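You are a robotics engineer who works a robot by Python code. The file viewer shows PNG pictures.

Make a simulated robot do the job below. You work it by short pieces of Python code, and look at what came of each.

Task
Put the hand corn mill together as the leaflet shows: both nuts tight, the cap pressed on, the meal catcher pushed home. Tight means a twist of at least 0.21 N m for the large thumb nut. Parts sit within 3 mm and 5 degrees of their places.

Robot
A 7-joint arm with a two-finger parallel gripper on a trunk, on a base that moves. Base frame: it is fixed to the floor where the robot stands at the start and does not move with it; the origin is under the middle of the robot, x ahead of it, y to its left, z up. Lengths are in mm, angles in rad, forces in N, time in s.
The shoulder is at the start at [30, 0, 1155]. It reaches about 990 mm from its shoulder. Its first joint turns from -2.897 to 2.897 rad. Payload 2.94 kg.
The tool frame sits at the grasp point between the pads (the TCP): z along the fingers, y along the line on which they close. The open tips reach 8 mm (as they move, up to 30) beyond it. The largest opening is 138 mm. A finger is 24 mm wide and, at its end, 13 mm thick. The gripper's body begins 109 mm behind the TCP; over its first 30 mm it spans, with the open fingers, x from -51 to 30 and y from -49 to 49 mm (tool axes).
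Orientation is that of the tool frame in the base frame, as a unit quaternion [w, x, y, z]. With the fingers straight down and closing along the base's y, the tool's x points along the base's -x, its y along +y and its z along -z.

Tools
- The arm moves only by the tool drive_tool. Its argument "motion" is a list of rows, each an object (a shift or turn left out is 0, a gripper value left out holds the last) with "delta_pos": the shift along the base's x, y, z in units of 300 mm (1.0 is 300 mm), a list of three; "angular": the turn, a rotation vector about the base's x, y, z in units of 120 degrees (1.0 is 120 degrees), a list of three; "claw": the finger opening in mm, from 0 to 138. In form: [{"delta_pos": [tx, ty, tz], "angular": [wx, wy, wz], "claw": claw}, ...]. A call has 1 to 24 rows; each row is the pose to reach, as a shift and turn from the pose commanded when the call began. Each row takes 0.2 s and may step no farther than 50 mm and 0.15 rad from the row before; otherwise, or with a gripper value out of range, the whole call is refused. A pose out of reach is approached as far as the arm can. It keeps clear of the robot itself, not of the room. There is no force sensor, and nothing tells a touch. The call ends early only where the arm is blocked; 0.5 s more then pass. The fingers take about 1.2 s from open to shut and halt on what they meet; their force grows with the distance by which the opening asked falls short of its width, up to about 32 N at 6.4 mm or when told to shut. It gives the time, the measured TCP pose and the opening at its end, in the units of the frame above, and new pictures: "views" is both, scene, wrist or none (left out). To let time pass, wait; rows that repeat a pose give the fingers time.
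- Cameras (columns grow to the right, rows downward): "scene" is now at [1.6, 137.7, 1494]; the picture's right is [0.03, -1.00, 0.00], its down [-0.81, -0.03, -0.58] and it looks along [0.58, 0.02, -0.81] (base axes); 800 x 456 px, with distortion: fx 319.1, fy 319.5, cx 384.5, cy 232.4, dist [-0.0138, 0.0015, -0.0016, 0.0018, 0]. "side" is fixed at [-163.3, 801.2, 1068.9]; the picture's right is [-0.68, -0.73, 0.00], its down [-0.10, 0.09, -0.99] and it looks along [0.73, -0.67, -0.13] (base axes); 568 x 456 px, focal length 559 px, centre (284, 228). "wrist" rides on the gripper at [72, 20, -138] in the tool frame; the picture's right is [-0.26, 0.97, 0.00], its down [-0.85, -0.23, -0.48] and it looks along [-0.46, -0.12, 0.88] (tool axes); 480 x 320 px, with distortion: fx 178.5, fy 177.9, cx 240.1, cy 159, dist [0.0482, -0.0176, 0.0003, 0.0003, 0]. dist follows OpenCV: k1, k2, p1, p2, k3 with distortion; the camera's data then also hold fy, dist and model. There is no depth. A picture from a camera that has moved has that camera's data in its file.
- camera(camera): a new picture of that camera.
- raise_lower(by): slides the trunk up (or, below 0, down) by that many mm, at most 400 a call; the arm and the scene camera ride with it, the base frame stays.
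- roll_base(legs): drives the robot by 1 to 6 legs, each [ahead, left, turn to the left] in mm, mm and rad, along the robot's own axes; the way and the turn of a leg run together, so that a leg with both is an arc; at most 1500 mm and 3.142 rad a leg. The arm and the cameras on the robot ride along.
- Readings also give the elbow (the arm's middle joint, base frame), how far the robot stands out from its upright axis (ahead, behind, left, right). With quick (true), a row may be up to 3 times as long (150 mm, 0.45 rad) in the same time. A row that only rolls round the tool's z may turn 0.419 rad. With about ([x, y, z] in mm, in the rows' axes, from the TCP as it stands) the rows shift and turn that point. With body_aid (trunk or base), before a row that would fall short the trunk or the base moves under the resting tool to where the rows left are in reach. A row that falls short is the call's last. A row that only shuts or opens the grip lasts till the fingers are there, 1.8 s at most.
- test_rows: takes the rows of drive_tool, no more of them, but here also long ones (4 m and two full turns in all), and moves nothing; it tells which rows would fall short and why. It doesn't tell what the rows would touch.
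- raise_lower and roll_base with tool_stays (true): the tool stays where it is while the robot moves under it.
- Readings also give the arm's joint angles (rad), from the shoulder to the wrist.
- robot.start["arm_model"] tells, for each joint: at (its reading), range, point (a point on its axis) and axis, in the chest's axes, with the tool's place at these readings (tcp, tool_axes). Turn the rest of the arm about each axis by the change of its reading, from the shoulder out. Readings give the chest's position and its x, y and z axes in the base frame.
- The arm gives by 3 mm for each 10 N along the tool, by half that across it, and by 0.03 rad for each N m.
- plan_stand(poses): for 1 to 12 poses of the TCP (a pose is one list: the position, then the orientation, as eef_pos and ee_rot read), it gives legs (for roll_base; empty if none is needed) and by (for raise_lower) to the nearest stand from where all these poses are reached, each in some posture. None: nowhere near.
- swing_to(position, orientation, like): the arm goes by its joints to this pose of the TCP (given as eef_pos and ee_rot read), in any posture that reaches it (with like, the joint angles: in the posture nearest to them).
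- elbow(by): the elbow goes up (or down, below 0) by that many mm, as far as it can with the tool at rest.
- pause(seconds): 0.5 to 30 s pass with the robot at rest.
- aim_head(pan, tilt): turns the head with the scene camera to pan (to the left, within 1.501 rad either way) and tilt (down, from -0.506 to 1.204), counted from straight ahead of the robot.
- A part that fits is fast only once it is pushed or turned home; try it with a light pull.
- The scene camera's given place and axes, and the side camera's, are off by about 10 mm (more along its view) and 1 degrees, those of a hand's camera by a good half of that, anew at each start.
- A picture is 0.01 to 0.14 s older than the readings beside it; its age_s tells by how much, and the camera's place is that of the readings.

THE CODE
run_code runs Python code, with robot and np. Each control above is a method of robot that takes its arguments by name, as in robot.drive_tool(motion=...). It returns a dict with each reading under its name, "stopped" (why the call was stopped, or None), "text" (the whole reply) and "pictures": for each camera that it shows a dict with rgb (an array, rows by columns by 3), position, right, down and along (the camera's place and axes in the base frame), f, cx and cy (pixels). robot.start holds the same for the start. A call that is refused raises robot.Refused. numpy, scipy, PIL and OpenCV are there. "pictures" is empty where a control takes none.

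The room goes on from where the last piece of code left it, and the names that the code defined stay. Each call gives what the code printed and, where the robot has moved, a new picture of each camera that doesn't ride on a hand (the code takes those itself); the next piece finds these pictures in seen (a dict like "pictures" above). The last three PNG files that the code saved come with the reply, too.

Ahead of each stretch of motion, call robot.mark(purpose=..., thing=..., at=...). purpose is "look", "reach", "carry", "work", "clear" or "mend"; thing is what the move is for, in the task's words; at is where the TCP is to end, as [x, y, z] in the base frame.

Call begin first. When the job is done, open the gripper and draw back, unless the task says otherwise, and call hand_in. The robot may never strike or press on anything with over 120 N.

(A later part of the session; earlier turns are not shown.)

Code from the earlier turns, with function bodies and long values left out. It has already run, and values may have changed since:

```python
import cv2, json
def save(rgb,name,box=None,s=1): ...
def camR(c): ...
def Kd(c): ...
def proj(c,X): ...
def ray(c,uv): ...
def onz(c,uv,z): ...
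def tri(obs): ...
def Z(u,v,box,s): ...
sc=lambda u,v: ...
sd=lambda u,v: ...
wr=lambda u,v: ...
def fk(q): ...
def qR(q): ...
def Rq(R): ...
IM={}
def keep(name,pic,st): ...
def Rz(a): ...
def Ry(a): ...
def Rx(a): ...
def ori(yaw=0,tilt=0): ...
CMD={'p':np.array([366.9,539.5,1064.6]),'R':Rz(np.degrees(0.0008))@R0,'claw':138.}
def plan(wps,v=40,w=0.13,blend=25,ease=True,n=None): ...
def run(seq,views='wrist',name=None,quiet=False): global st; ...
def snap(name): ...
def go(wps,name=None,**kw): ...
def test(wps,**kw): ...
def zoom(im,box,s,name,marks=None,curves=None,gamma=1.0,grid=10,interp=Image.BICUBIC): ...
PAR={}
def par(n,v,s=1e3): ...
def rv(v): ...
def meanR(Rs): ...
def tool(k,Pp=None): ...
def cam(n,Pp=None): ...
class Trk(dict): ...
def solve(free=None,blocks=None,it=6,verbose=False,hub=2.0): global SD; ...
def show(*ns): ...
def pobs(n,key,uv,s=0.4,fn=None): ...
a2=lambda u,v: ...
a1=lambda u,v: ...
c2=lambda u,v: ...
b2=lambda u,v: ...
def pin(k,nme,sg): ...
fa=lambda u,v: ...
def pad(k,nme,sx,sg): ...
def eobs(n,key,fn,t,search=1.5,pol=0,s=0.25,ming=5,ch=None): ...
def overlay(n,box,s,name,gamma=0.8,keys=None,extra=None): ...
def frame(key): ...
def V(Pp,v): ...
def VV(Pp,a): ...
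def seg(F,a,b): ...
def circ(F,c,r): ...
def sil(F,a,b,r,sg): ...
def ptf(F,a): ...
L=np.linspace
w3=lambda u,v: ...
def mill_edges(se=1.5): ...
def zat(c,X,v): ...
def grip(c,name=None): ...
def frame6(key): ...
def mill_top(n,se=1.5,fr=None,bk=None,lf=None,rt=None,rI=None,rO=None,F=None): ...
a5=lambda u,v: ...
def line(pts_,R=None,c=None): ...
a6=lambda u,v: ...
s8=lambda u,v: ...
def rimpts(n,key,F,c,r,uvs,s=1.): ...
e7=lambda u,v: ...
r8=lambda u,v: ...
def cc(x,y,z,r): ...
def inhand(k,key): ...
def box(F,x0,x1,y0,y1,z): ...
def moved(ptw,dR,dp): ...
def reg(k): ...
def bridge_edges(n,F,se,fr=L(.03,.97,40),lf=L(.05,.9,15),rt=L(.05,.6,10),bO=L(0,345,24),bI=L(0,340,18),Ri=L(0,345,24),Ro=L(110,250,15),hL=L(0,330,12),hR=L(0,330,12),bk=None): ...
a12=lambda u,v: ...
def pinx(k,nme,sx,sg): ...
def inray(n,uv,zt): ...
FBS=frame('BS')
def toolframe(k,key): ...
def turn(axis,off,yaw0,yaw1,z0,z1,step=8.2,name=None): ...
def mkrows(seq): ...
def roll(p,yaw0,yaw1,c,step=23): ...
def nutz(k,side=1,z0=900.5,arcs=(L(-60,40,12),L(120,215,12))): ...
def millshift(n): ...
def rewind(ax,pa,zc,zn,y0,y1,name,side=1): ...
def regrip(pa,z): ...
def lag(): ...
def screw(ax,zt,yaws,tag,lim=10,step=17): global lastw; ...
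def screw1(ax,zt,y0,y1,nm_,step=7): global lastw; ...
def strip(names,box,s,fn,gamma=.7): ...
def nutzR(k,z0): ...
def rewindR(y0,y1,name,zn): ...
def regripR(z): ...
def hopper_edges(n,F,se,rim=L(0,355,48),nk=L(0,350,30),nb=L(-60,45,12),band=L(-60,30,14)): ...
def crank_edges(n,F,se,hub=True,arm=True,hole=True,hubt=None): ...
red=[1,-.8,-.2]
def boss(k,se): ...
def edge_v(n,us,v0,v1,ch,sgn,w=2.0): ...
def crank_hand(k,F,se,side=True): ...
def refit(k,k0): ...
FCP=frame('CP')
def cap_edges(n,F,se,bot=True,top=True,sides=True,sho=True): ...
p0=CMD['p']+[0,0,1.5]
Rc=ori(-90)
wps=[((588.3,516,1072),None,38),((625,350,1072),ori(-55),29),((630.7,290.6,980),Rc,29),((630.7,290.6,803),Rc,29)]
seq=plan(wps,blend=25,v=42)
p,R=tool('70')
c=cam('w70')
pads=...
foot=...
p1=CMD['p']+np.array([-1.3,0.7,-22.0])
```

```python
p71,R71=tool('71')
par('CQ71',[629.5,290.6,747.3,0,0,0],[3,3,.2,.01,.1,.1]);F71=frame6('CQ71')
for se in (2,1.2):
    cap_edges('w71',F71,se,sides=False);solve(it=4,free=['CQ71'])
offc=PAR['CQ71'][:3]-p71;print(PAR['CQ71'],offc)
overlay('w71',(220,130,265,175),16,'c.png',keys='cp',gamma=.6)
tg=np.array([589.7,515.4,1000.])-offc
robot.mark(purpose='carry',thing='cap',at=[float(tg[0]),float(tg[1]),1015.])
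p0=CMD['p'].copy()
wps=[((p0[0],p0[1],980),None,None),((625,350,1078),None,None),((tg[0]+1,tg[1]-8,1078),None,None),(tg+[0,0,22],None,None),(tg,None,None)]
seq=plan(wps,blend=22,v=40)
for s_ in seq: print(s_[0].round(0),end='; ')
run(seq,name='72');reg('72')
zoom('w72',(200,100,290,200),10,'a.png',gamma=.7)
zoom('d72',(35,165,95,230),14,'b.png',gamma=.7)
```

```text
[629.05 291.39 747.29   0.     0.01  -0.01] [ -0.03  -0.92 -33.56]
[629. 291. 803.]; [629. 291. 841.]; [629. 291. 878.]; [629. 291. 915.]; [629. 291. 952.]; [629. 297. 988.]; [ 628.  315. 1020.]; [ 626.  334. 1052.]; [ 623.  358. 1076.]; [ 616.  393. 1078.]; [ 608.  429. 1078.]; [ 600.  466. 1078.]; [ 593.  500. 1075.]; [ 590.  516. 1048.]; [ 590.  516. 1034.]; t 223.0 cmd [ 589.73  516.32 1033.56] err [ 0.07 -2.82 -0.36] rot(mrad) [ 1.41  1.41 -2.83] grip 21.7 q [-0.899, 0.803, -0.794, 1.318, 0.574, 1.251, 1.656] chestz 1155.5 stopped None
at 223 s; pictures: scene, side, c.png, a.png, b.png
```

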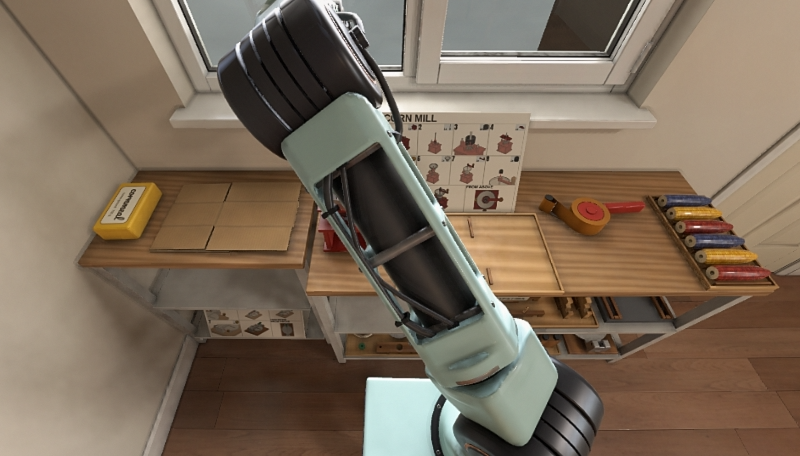

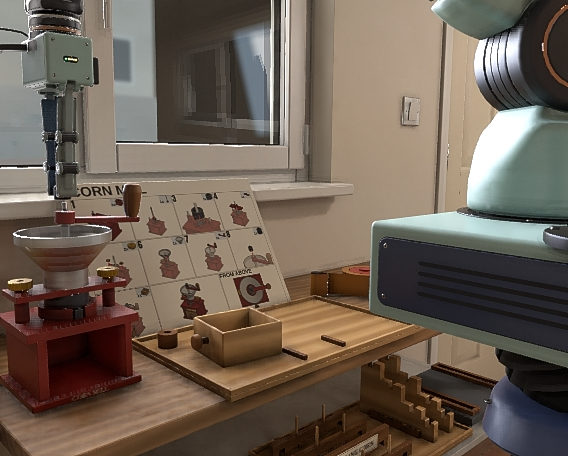

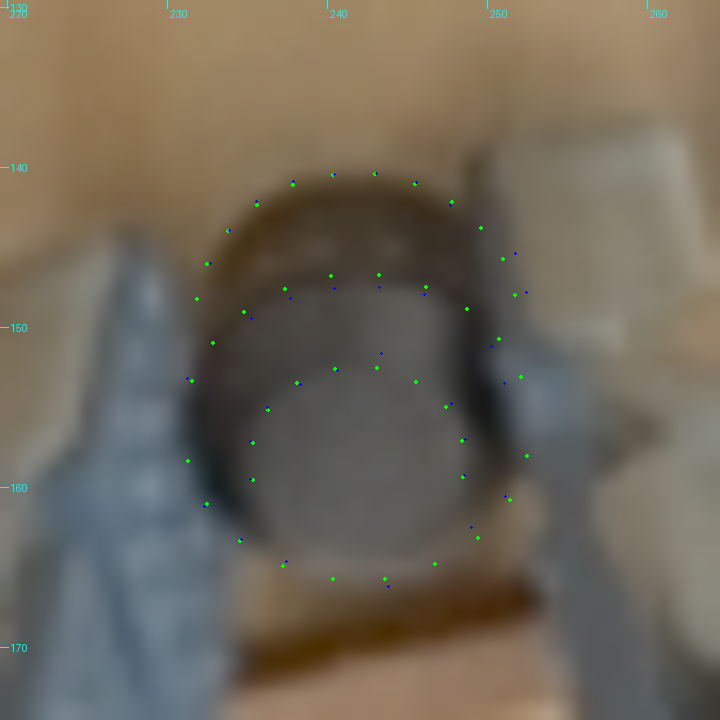

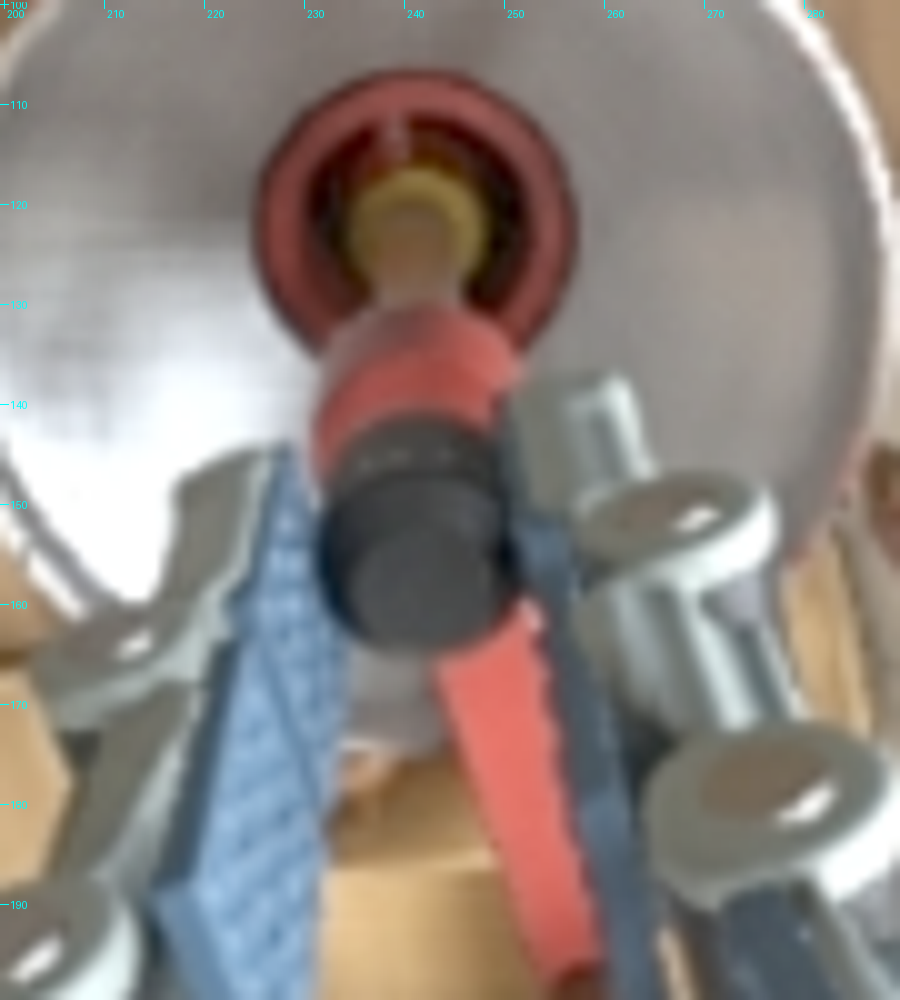

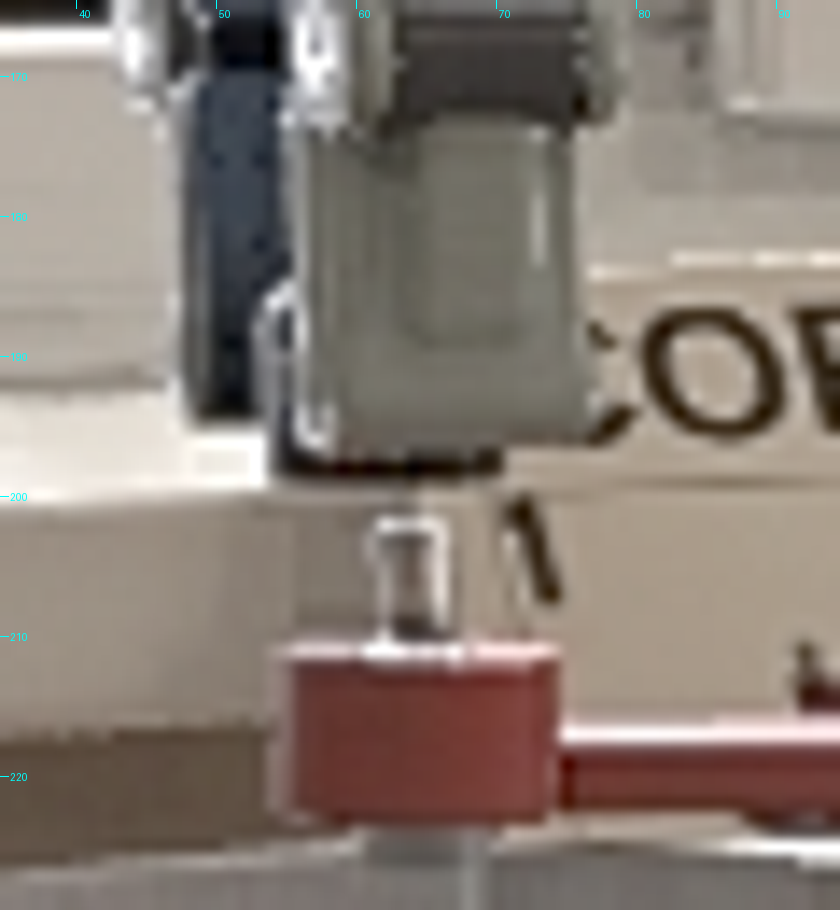

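```python
def capfit(k,init,hubinit,hubw=True):
    par('CQ'+k,list(init)+[0,0,0],[3,3,2,.01,.3,.3]);F=frame6('CQ'+k)
    par('CH'+k,hubinit,[2,2,1,2,1,1]);H=frame6('CH'+k);n='w'+k;d='d'+k
    for se in (1.8,1.1):
        eobs(n,'cpb',circ(F,(0,0,0),'cpR'),L(25,125,10),search=se,s=.3,ch=[1,0,0.])
        eobs(n,'cps2',circ(F,(0,0,'cpS'),'cpR'),L(205,305,10),search=se,s=.3,ch=[1,0,0.])
        eobs(n,'bo',circ(FBS,(0,0,'BbZ'),'BR'),L(-50,200,22),search=se,s=.3)
        eobs(n,'bi',circ(FBS,(0,0,'BbZ'),'BRi'),L(-50,200,22),search=se,s=.3)
        eobs(n,'bb',circ(FBS,(0,0,'BbZ'),'BbO'),L(10,140,8),search=se,s=.4)
        if hubw:
            eobs(n,'kbot',circ(H,(0,0,'kH'),'kR'),L(110,220,10),search=se,s=.4,ch=red)
            eobs(n,'khub2',circ(H,(0,0,0),'kR'),L(125,275,12),search=se,s=.3)
        eobs(d,'ksl',sil(H,(0,0,-3),(0,0,-13),'kR',1),L(0,1,5),search=se,ch=red);eobs(d,'ksr',sil(H,(0,0,-1),(0,0,-6),'kR',-1),L(0,1,4),search=se,ch=red)
        eobs(d,'kb',circ(H,(0,0,'kH'),'kR'),L(190,300,8),search=se)
        eobs(d,'knearT',seg(H,(20,'-kW2','kZt'),(100,'-kW2','kZt')),L(0,1,14),search=se,ch=[1,1,1.])
        eobs(d,'cpl',sil(F,(0,0,1),(0,0,4),'cpR',1),L(0,1,3),search=se);eobs(d,'cpr',sil(F,(0,0,1),(0,0,2.5),'cpR',-1),L(0,1,2),search=se)
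        eobs(d,'cpb',circ(F,(0,0,0),'cpR'),L(110,210,8),search=se)
        solve(it=4,free=['CQ'+k,'CH'+k,'T'+k])
    show('CQ'+k,'CH'+k,'T'+k);print('in hand',PAR['CQ'+k][:3]-tool(k)[0],'tip',H(PAR,np.array([[0,0,12.5]])))
    ex=[F(PAR,np.array([[0,0,20],[0,0,-20.]]))]
    overlay(n,(220,100,265,172),13,'a.png',extra=ex,gamma=.7);overlay(d,(40,175,95,230),16,'b.png',extra=ex,gamma=.7)
p72,R72=tool('72');print(p72,IM['w72']['diag'])
capfit('72',p72+offc,[589.5,514,982,-89,1.5,0])
```

```text
[ 590.31  514.94 1032.65] (array([ 0.07, -2.82, -0.36]), array([ 1.38, -0.07, -1.83]), array([ 1.41,  1.41, -2.83]), array([ 3.92,  0.31, -3.82]))
CQ72 [590.01 515.27 998.95   0.     0.    -0.03] +- [0.29 0.17 0.16 0.01 0.29 0.3 ]
CH72 [589.06 514.02 982.44 -89.66   2.95  -0.11] +- [0.28 0.19 0.19 1.92 0.27 0.82]
T72 [-0.22  1.05 -0.1  -0.37  0.49  0.  ] +- [0.24 0.24 0.52 1.19 1.25 1.3 ]
in hand [ -0.08  -0.71 -33.61] tip [[589.03 513.37 994.92]]
at 223 s; pictures: a.png, b.png
```

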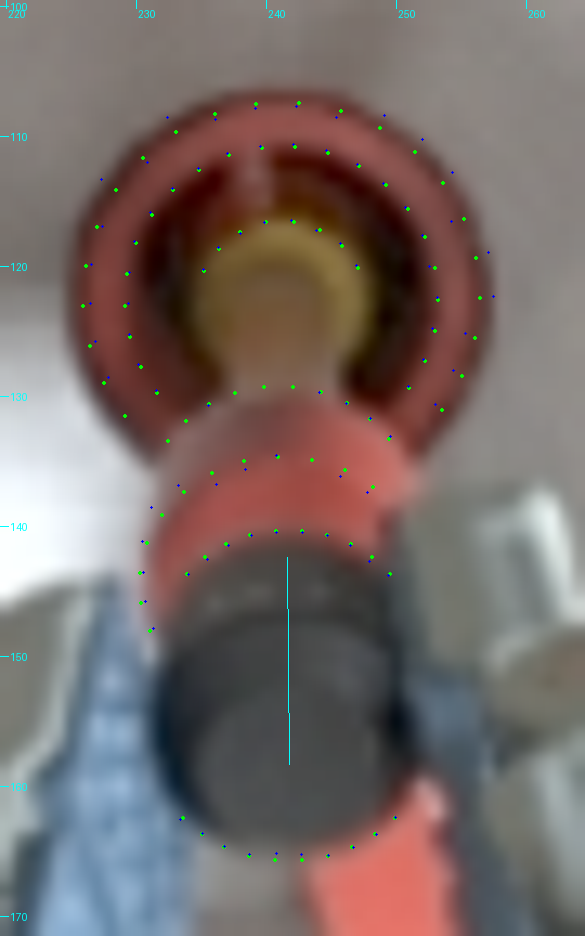

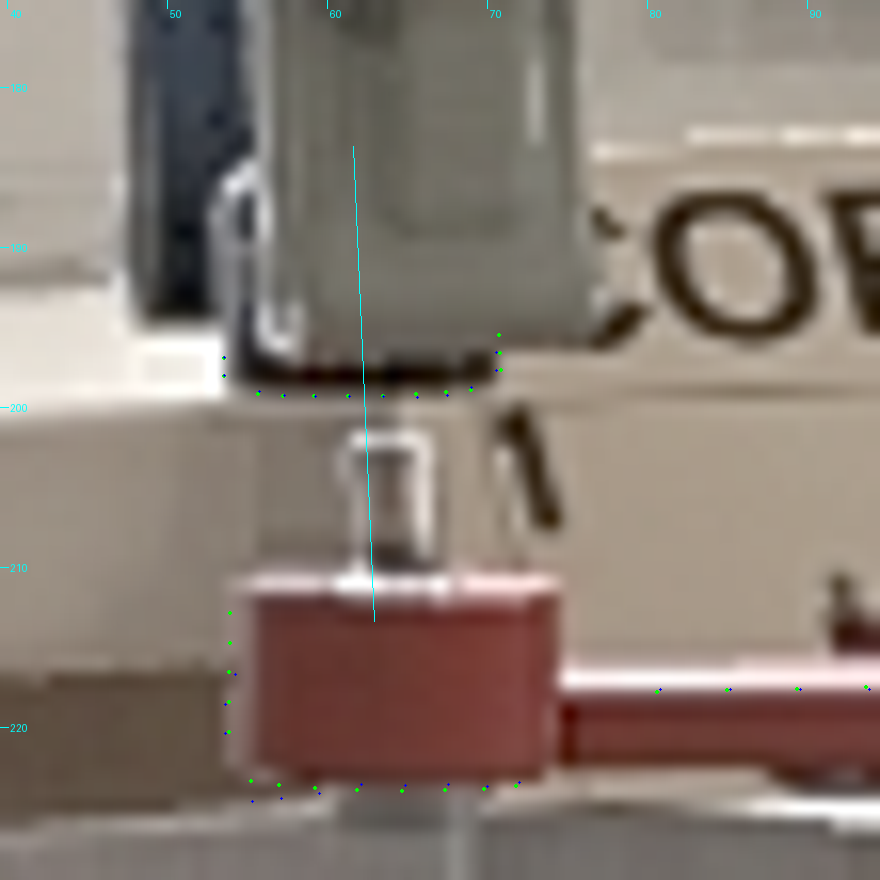

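```python
p1=CMD['p']+np.array([-0.8,-1.7,-2.8])
run([(p1,Rc,0)],name='73');reg('73')
capfit('73',tool('73')[0]+offc,[589.1,514,982.4,-89.5,2.9,0])
```

```text
t 223.6 cmd [ 588.93  514.62 1030.76] err [-0.23 -1.72 -0.86] rot(mrad) [ 1.41  1.41 -2.83] grip 21.7 q [-0.899, 0.801, -0.792, 1.33, 0.574, 1.241, 1.651] chestz 1155.5 stopped None
CQ73 [588.83 513.04 996.05   0.     0.05  -0.04] +- [0.29 0.17 0.16 0.01 0.3  0.3 ]
CH73 [588.72 514.26 982.63 -89.73   3.05  -0.32] +- [0.27 0.19 0.18 1.92 0.26 0.79]
T73 [-0.04  1.01 -0.27 -0.42  0.42  0.01] +- [0.23 0.24 0.52 1.2  1.26 1.3 ]
in hand [ -0.14  -0.81 -33.85] tip [[588.65 513.6  995.11]]
at 224 s; pictures: scene, side, a.png, b.png
```

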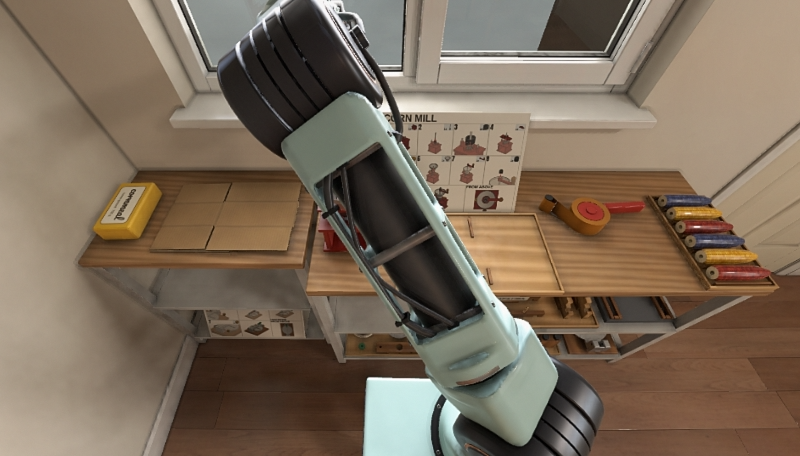

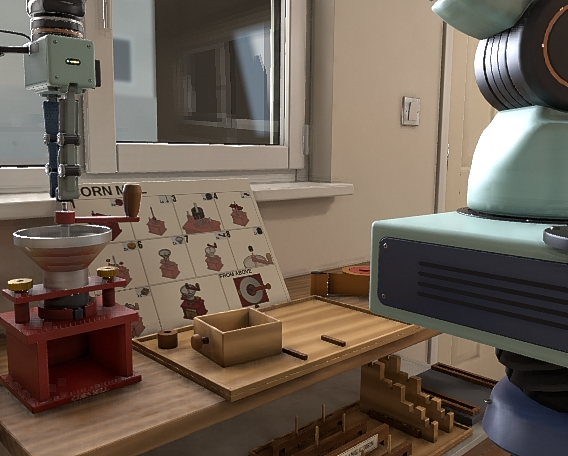

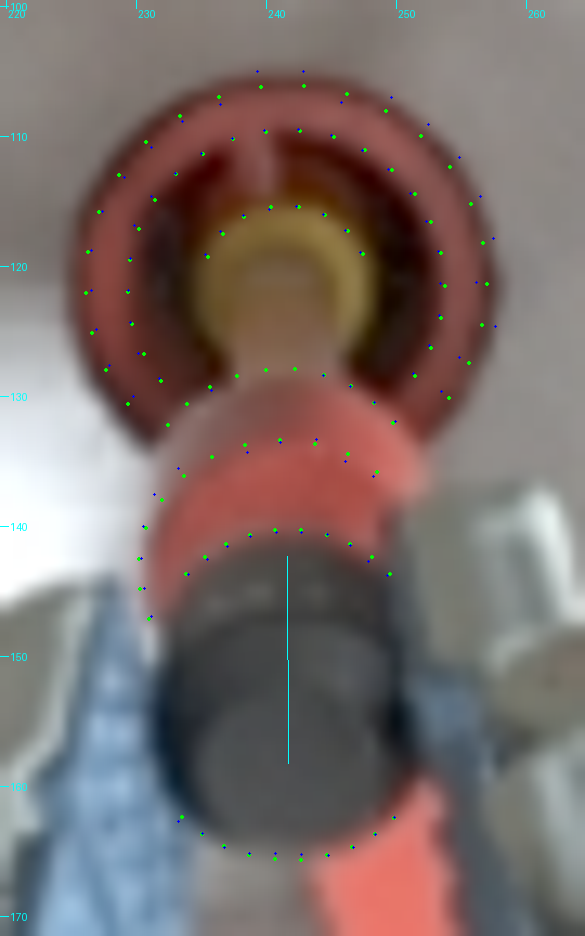

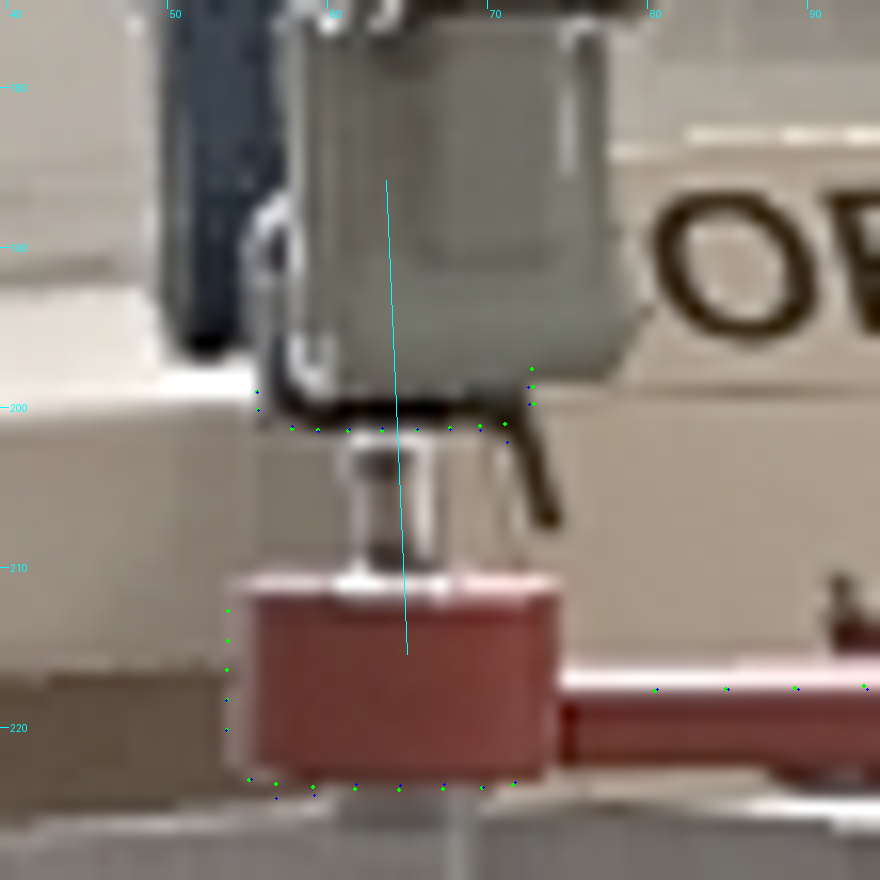

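```python
robot.mark(purpose='work',thing='cap',at=[589.3,515.8,1015.])
p1=CMD['p']+np.array([0.2,0.9,0])
run(line([p1+[0,0,-0.7],p1+[0,0,-3],p1+[0,0,-5.5],p1+[0,0,-7.5]]),name='74');reg('74')
capfit('74',tool('74')[0]+offc,[589.1,514,982.4,-89.5,2.9,0])
```

```text
t 224.8 cmd [ 589.13  515.52 1023.26] err [ 0.67 -0.82 -0.86] rot(mrad) [ 1.41  1.41 -5.66] grip 21.7 q [-0.899, 0.81, -0.787, 1.337, 0.578, 1.227, 1.651] chestz 1155.5 stopped None
CQ74 [588.76 513.67 989.15  -0.    -0.03   0.04] +- [0.29 0.19 0.16 0.01 0.29 0.3 ]
CH74 [588.59 514.27 982.49 -89.76   2.91   0.28] +- [0.27 0.17 0.19 1.93 0.26 0.81]
T74 [-0.35 -0.1   1.09  0.25  0.13  0.  ] +- [0.22 0.24 0.53 1.21 1.26 1.3 ]
in hand [ -0.09  -1.31 -34.26] tip [[588.65 513.64 994.97]]
at 225 s; pictures: scene, side, a.png, b.png
```

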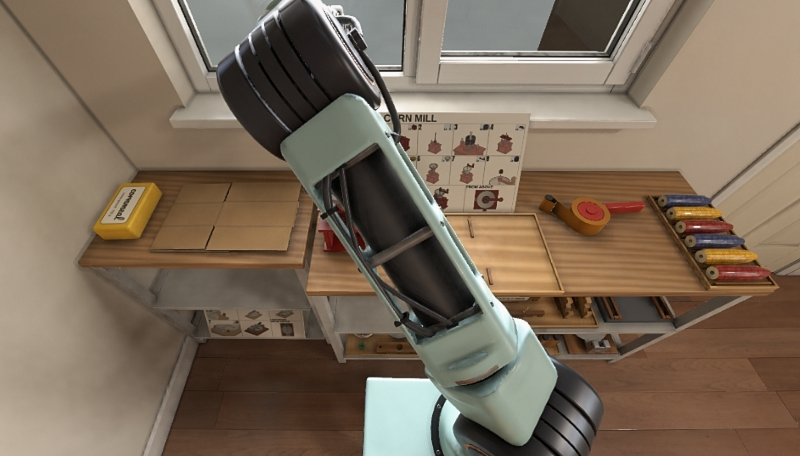

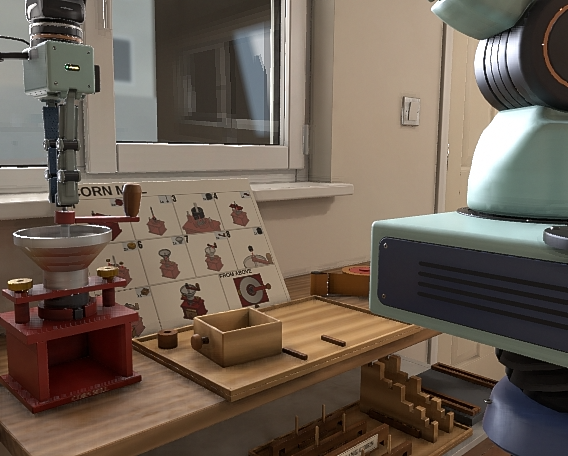

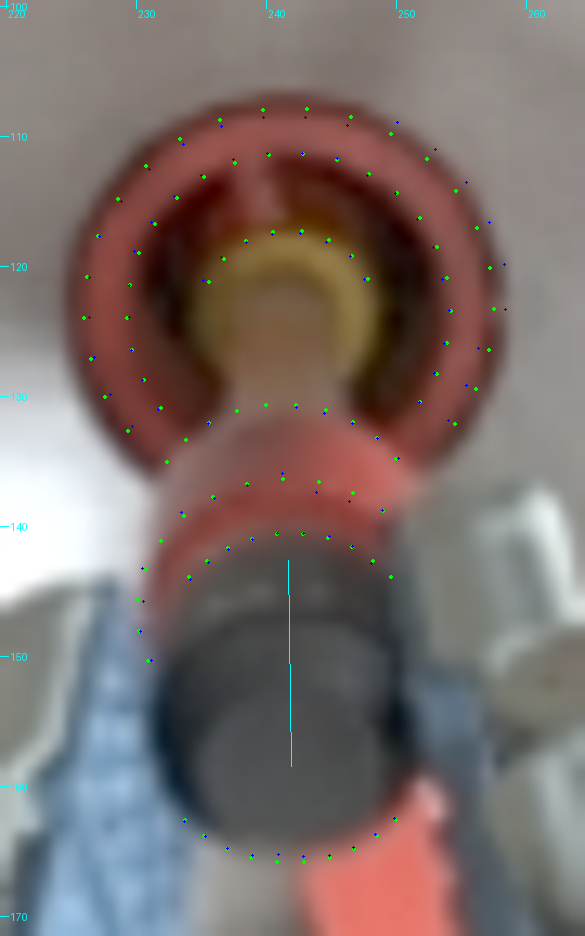

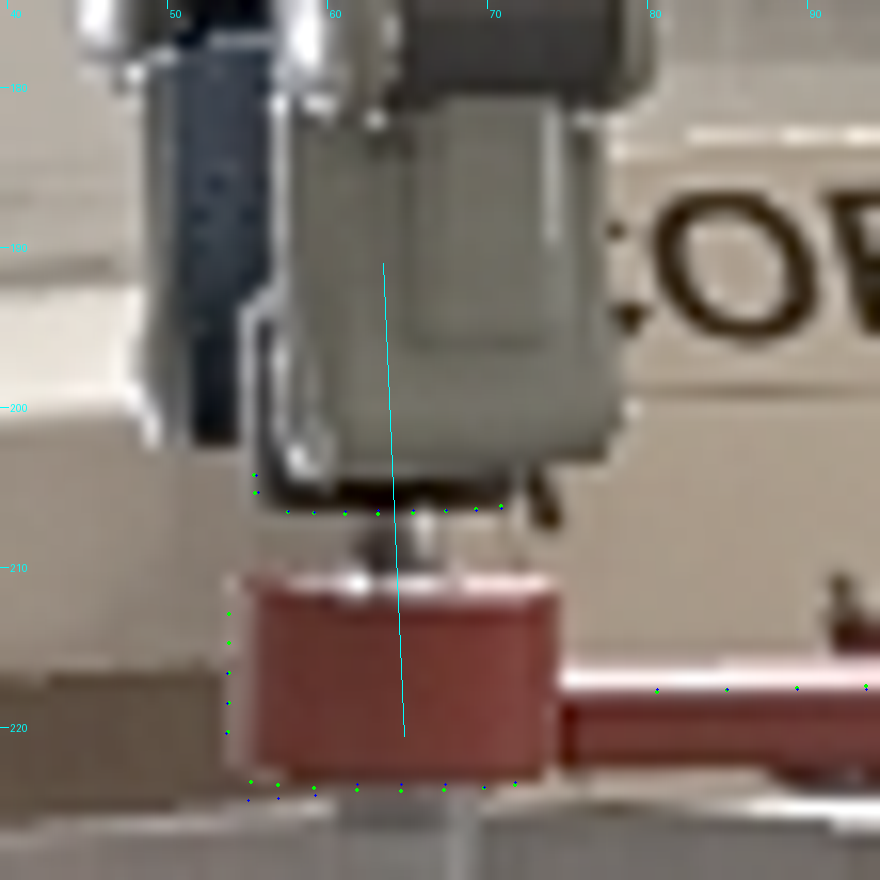

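```python
p1=CMD['p']+np.array([0.5,1.0,0])
run(line([p1+[0,0,-3],p1+[0,0,-6],p1+[0,0,-9],p1+[0,0,-11.5],p1+[0,0,-13]]),name='75');reg('75')
print(millshift('d75'))
zoom('w75',(220,100,265,172),13,'a.png',gamma=.7)
zoom('d75',(40,175,145,230),10,'b.png',gamma=.7)
zoom('d75',(45,185,85,230),20,'c.png',gamma=.6)
```

```text
t 226.0 cmd [ 589.63  516.52 1010.26] err [ 1.07 -0.52  6.64] rot(mrad) [ 4.24 -1.41 -5.66] grip 21.7 q [-0.894, 0.822, -0.78, 1.335, 0.585, 1.215, 1.649] chestz 1155.2 stopped None
[-0.12 -0.15  0.02 -0.02]
at 226 s; pictures: scene, side, a.png, b.png, c.png
```

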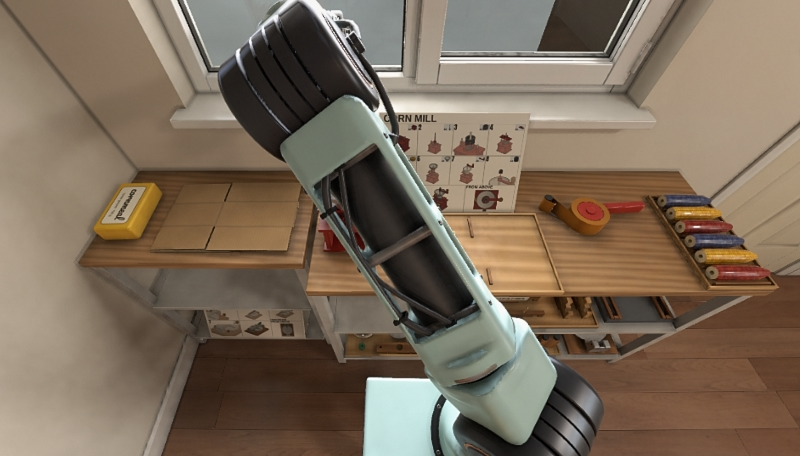

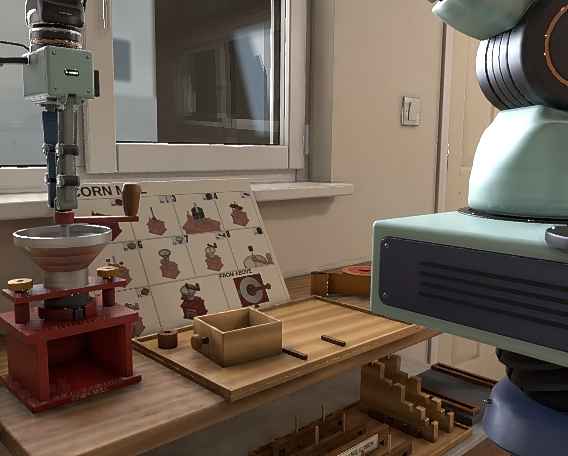

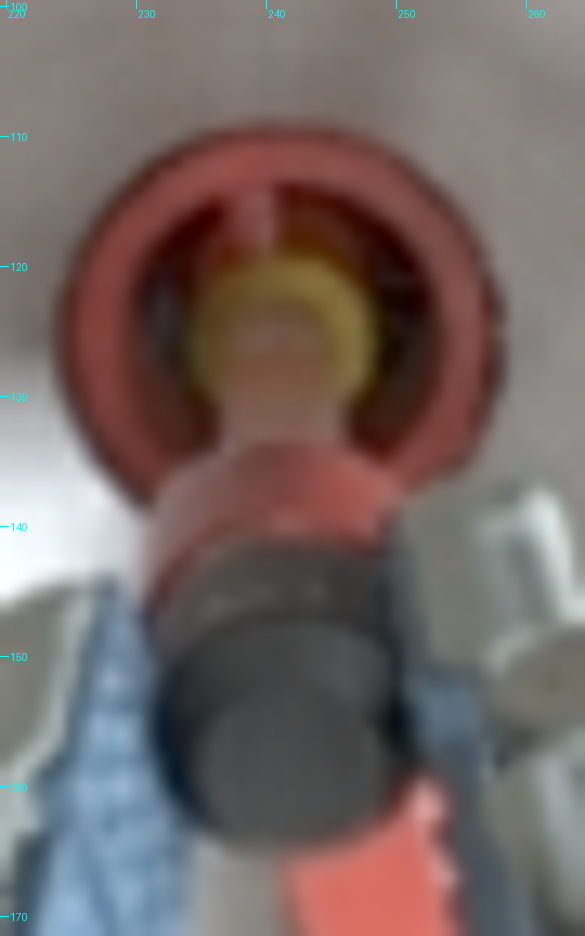

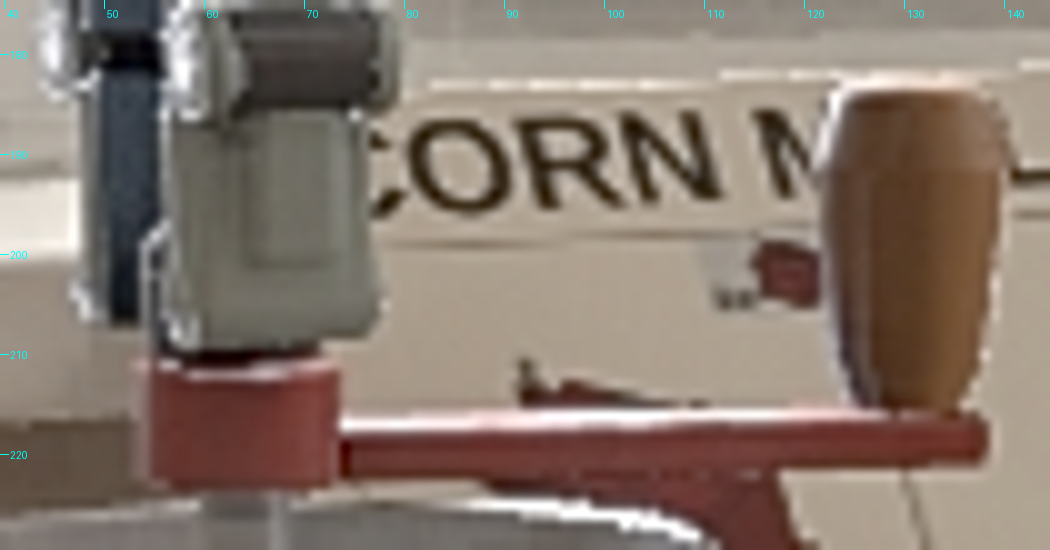

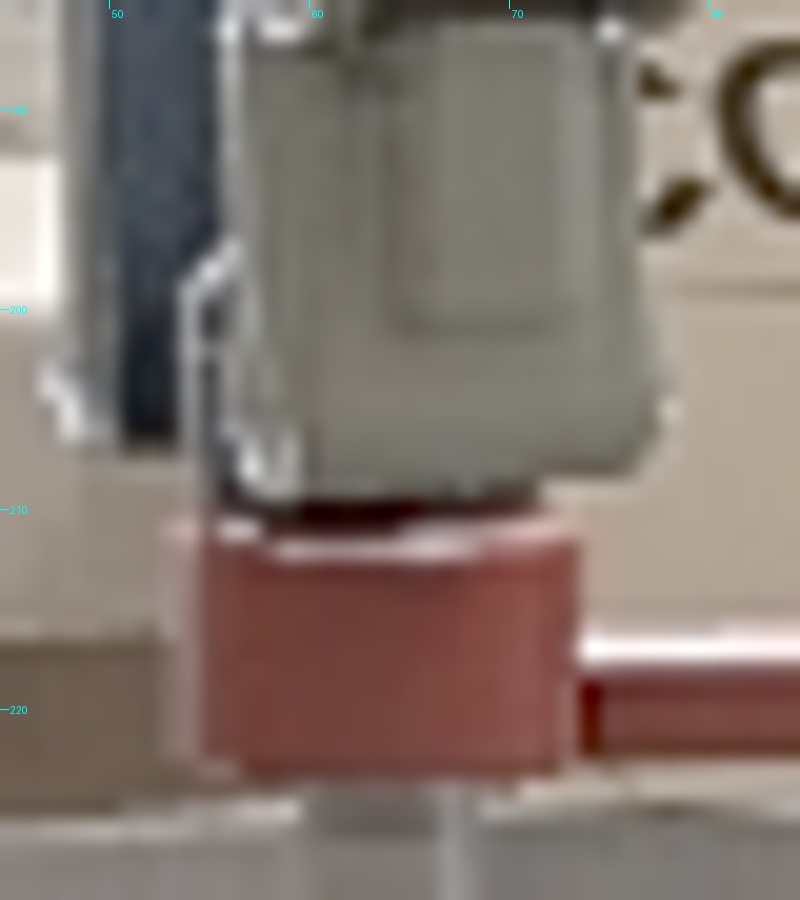

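```python
def capz(k):
    img=(np.asarray(IM['d'+k]['rgb'])/255.)**1.5*255
    Wm=np.eye(2,3,dtype=np.float32);Wm[:,2]=(56,190)
    g=lambda n:cv2.cvtColor(np.asarray(IM[n]['rgb']).astype(np.uint8),cv2.COLOR_RGB2GRAY).astype(np.float32)
    o=[]
    for (u0,v0,u1,v1) in((55,178,78,206),(118,179,142,222)):
        Wm=np.eye(2,3,dtype=np.float32);Wm[:,2]=(u0,v0)
        cv2.findTransformECC(g('d75')[v0:v1,u0:u1],g('d'+k),Wm,cv2.MOTION_TRANSLATION,(3,50,1e-5),None,3);o+=list((Wm[:,2]-(u0,v0))*1.38)
    return np.array(o)
p1=CMD['p'].copy()
run(line([p1+[0,0,-1.5],p1+[0,0,-3]]),name='76');reg('76')
print('finger, knob shift (right, down) mm',capz('76'))
zoom('w76',(220,100,265,172),13,'a.png',gamma=.7)
zoom('d76',(45,185,85,230),20,'c.png',gamma=.6)
```

```text
t 226.9 cmd [ 589.63  516.52 1007.26] err [ 0.77 -0.62  9.54] rot(mrad) [ 5.66 -5.66 -5.66] grip 21.7 q [-0.897, 0.819, -0.78, 1.342, 0.585, 1.208, 1.649] chestz 1155.1 stopped None
finger, knob shift (right, down) mm [ 0.1   0.13 -0.13 -0.17]
at 227 s; pictures: scene, side, a.png, c.png
```

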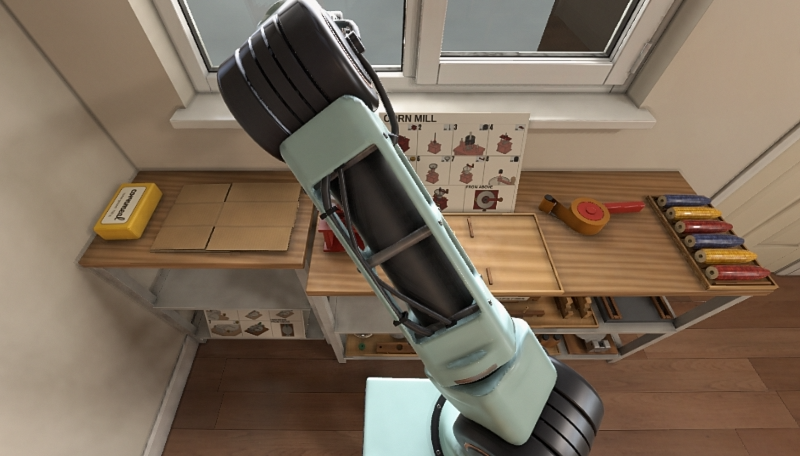

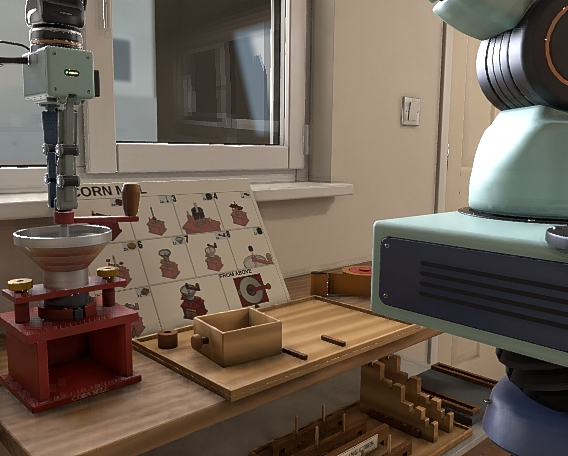

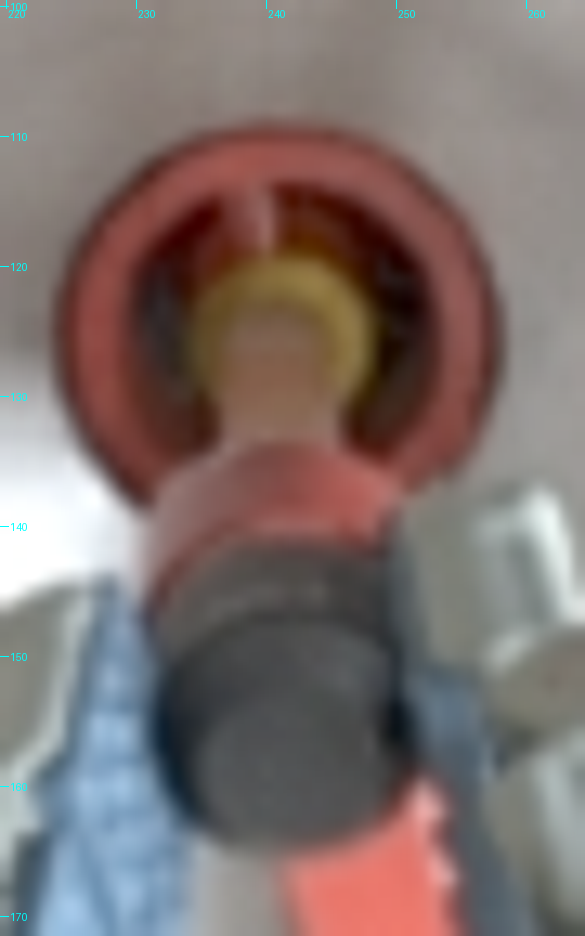

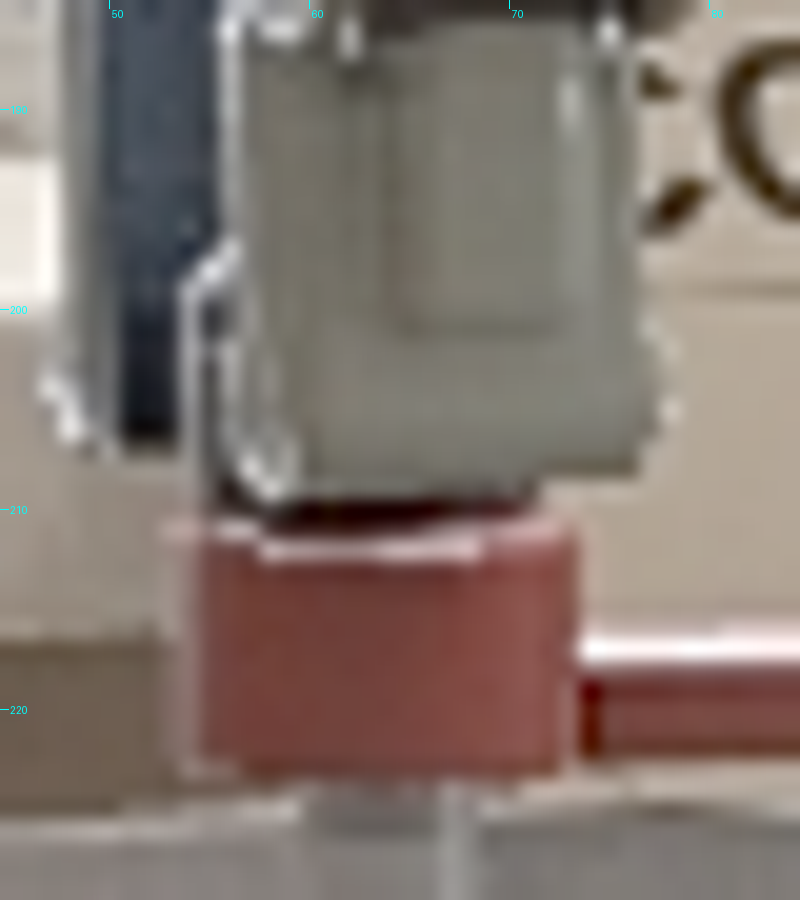

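```python
p1=CMD['p'].copy()
run(line([p1+[0,0,6],p1+[0,0,10],p1+[0,0,12.5]]),name='77');reg('77')
print('finger, knob shift (right, down) mm',capz('77'),millshift('d77'))
zoom('w77',(220,100,265,172),13,'a.png',gamma=.7)
zoom('d77',(45,185,85,230),20,'c.png',gamma=.6)
```

```text
t 227.7 cmd [ 589.63  516.52 1019.76] err [ 0.57 -1.22 -2.36] rot(mrad) [-1.41  1.41 -2.83] grip 21.7 q [-0.897, 0.817, -0.78, 1.335, 0.576, 1.22, 1.655] chestz 1156.1 stopped None
finger, knob shift (right, down) mm [-0.63 -0.96 -0.99 -0.42] [-0.08 -0.12 -0.   -0.01]
at 228 s; pictures: scene, side, a.png, c.png
```

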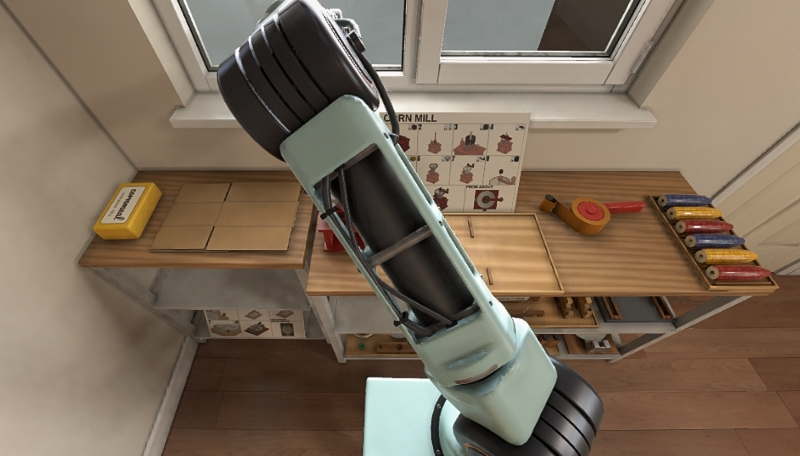

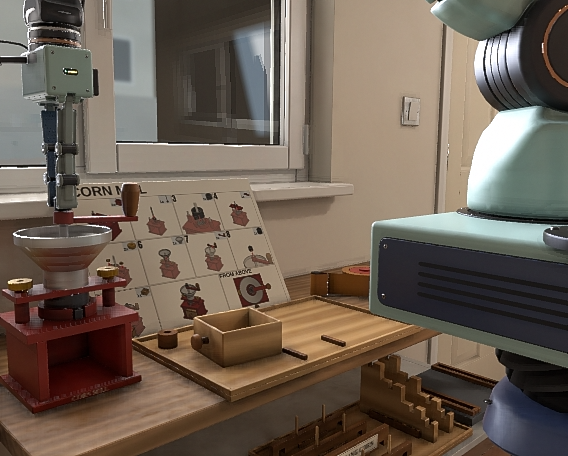

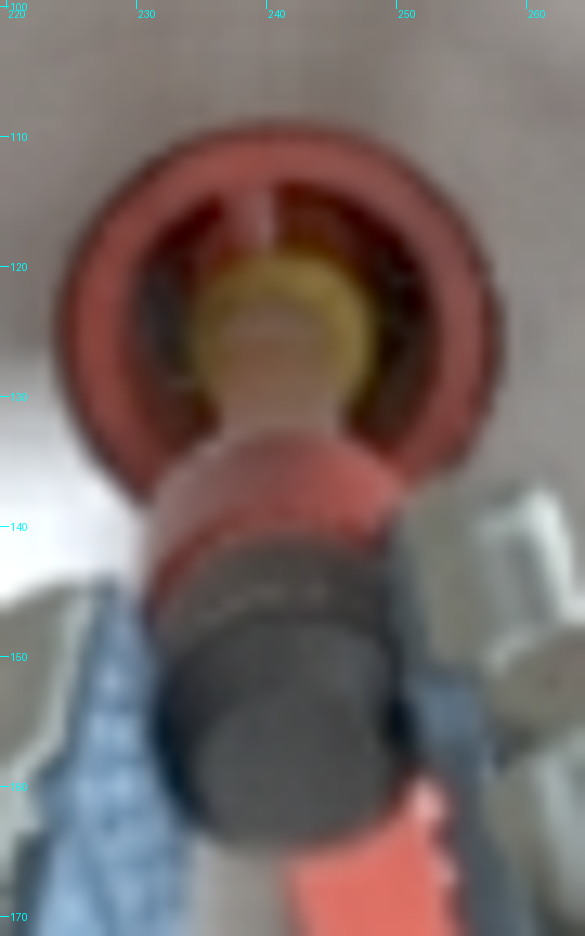

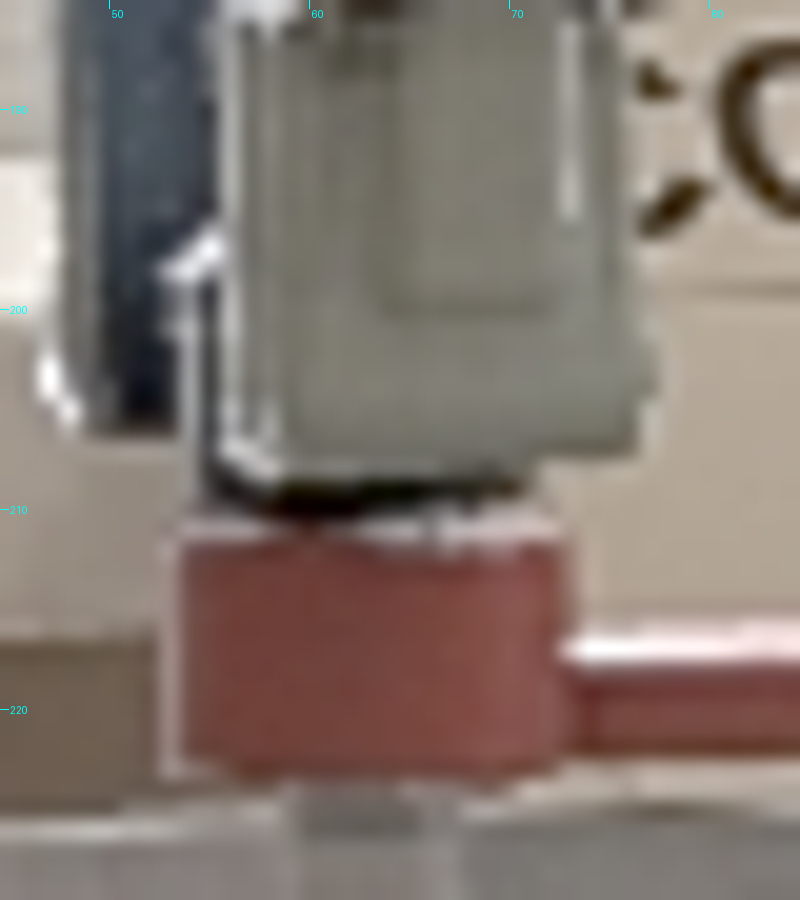

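```python
def prof(n,u0,u1,v0,v1):
    img=np.asarray(IM[n]['rgb']).astype(float);return img[v0:v1,u0:u1].mean(1)
np.set_printoptions(linewidth=200)
for k in ('74','75','76','77'):
    p=prof('d'+k,60,67,203,229);print(k,p[:,1].round(0).astype(int))
print(np.arange(203,229))
for k in ('74','75','76','77'):
    p=prof('d'+k,76,86,213,226);print(k,p[:,1].round(0).astype(int))
for k in ('75','76','77'):
    p=prof('w'+k,238,245,128,150);print(k,p[:,0].round(0).astype(int))
```

```text
74 [ 64  65   9  11  90  72  58  65 172  55  20  26  26  27  27  27  28  29  30  30  25  59  68  59  79  83]
75 [ 72  75  76  70  66  59  49   1  26 107  22  22  25  25  27  28  28  29  29  29  27  54  55  53  72  74]
76 [ 73  75  77  71  67  59  54   0  18 107  21  22  25  26  27  27  28  28  28  29  27  53  58  56  77  79]
77 [77 78 74 67 62 64  4 12 63 30 22 26 27 27 28 29 29 29 29 30 28 59 56 54 76 76]
[203 204 205 206 207 208 209 210 211 212 213 214 215 216 217 218 219 220 221 222 223 224 225 226 227 228]
74 [123 121 113 147 242  60  21  31  31  25 103 127  87]
75 [123 120 113 157 239  55  21  30  30  25 110 127  85]
76 [123 120 112 157 239  56  22  32  31  25 110 128  85]
77 [123 120 111 177 218  49  25  33  32  27 122 128  80]
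75 [83 86 89 91 93 96 87 86 90 93 95 99 93 70 49 43 42 45 41 33 38 39]
76 [ 96  98 102 104 106 110  99  97 102 104 107 114 114  84  58  50  49  56  50  38  44  45]
77 [ 86  90  90  93  97  91  86  90  95  98 101  97  89  68  50  44  44  50  45  35  40  40]
at 228 s; pictures: none, as the robot has not moved
```

```python
p1=CMD['p'].copy()
run(line([p1+[0,0,2.0]]),name='78');reg('78')
print('finger, knob shift (right, down) mm',capz('78'),millshift('d78'))
for k in ('76','77','78'):
    p=prof('d'+k,60,67,203,229);print(k,p[:,1].round(0).astype(int))
for k in ('76','77','78'):
    p=prof('d'+k,76,86,213,226);print(k,p[:,1].round(0).astype(int))
zoom('w78',(220,100,265,172),13,'a.png',gamma=.7)
zoom('d78',(45,185,85,230),20,'c.png',gamma=.6)
```

```text
t 228.2 cmd [ 589.63  516.52 1021.76] err [-0.13 -0.72 -2.36] rot(mrad) [-0.    2.83 -2.83] grip 21.7 q [-0.895, 0.815, -0.78, 1.333, 0.576, 1.222, 1.655] chestz 1156.3 stopped None
finger, knob shift (right, down) mm [-0.56 -2.31 -1.06 -1.29] [-0.09 -0.11 -0.01 -0.04]
76 [ 73  75  77  71  67  59  54   0  18 107  21  22  25  26  27  27  28  28  28  29  27  53  58  56  77  79]
77 [77 78 74 67 62 64  4 12 63 30 22 26 27 27 28 29 29 29 29 30 28 59 56 54 76 76]
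78 [79 75 69 63 60  5  1 44 33 24 24 27 27 28 28 28 28 29 29 31 50 53 50 74 74 72]
76 [123 120 112 157 239  56  22  32  31  25 110 128  85]
77 [123 120 111 177 218  49  25  33  32  27 122 128  80]
78 [122 117 140 217  59  27  35  36  29 108 126 128  81]
at 228 s; pictures: scene, side, a.png, c.png
```

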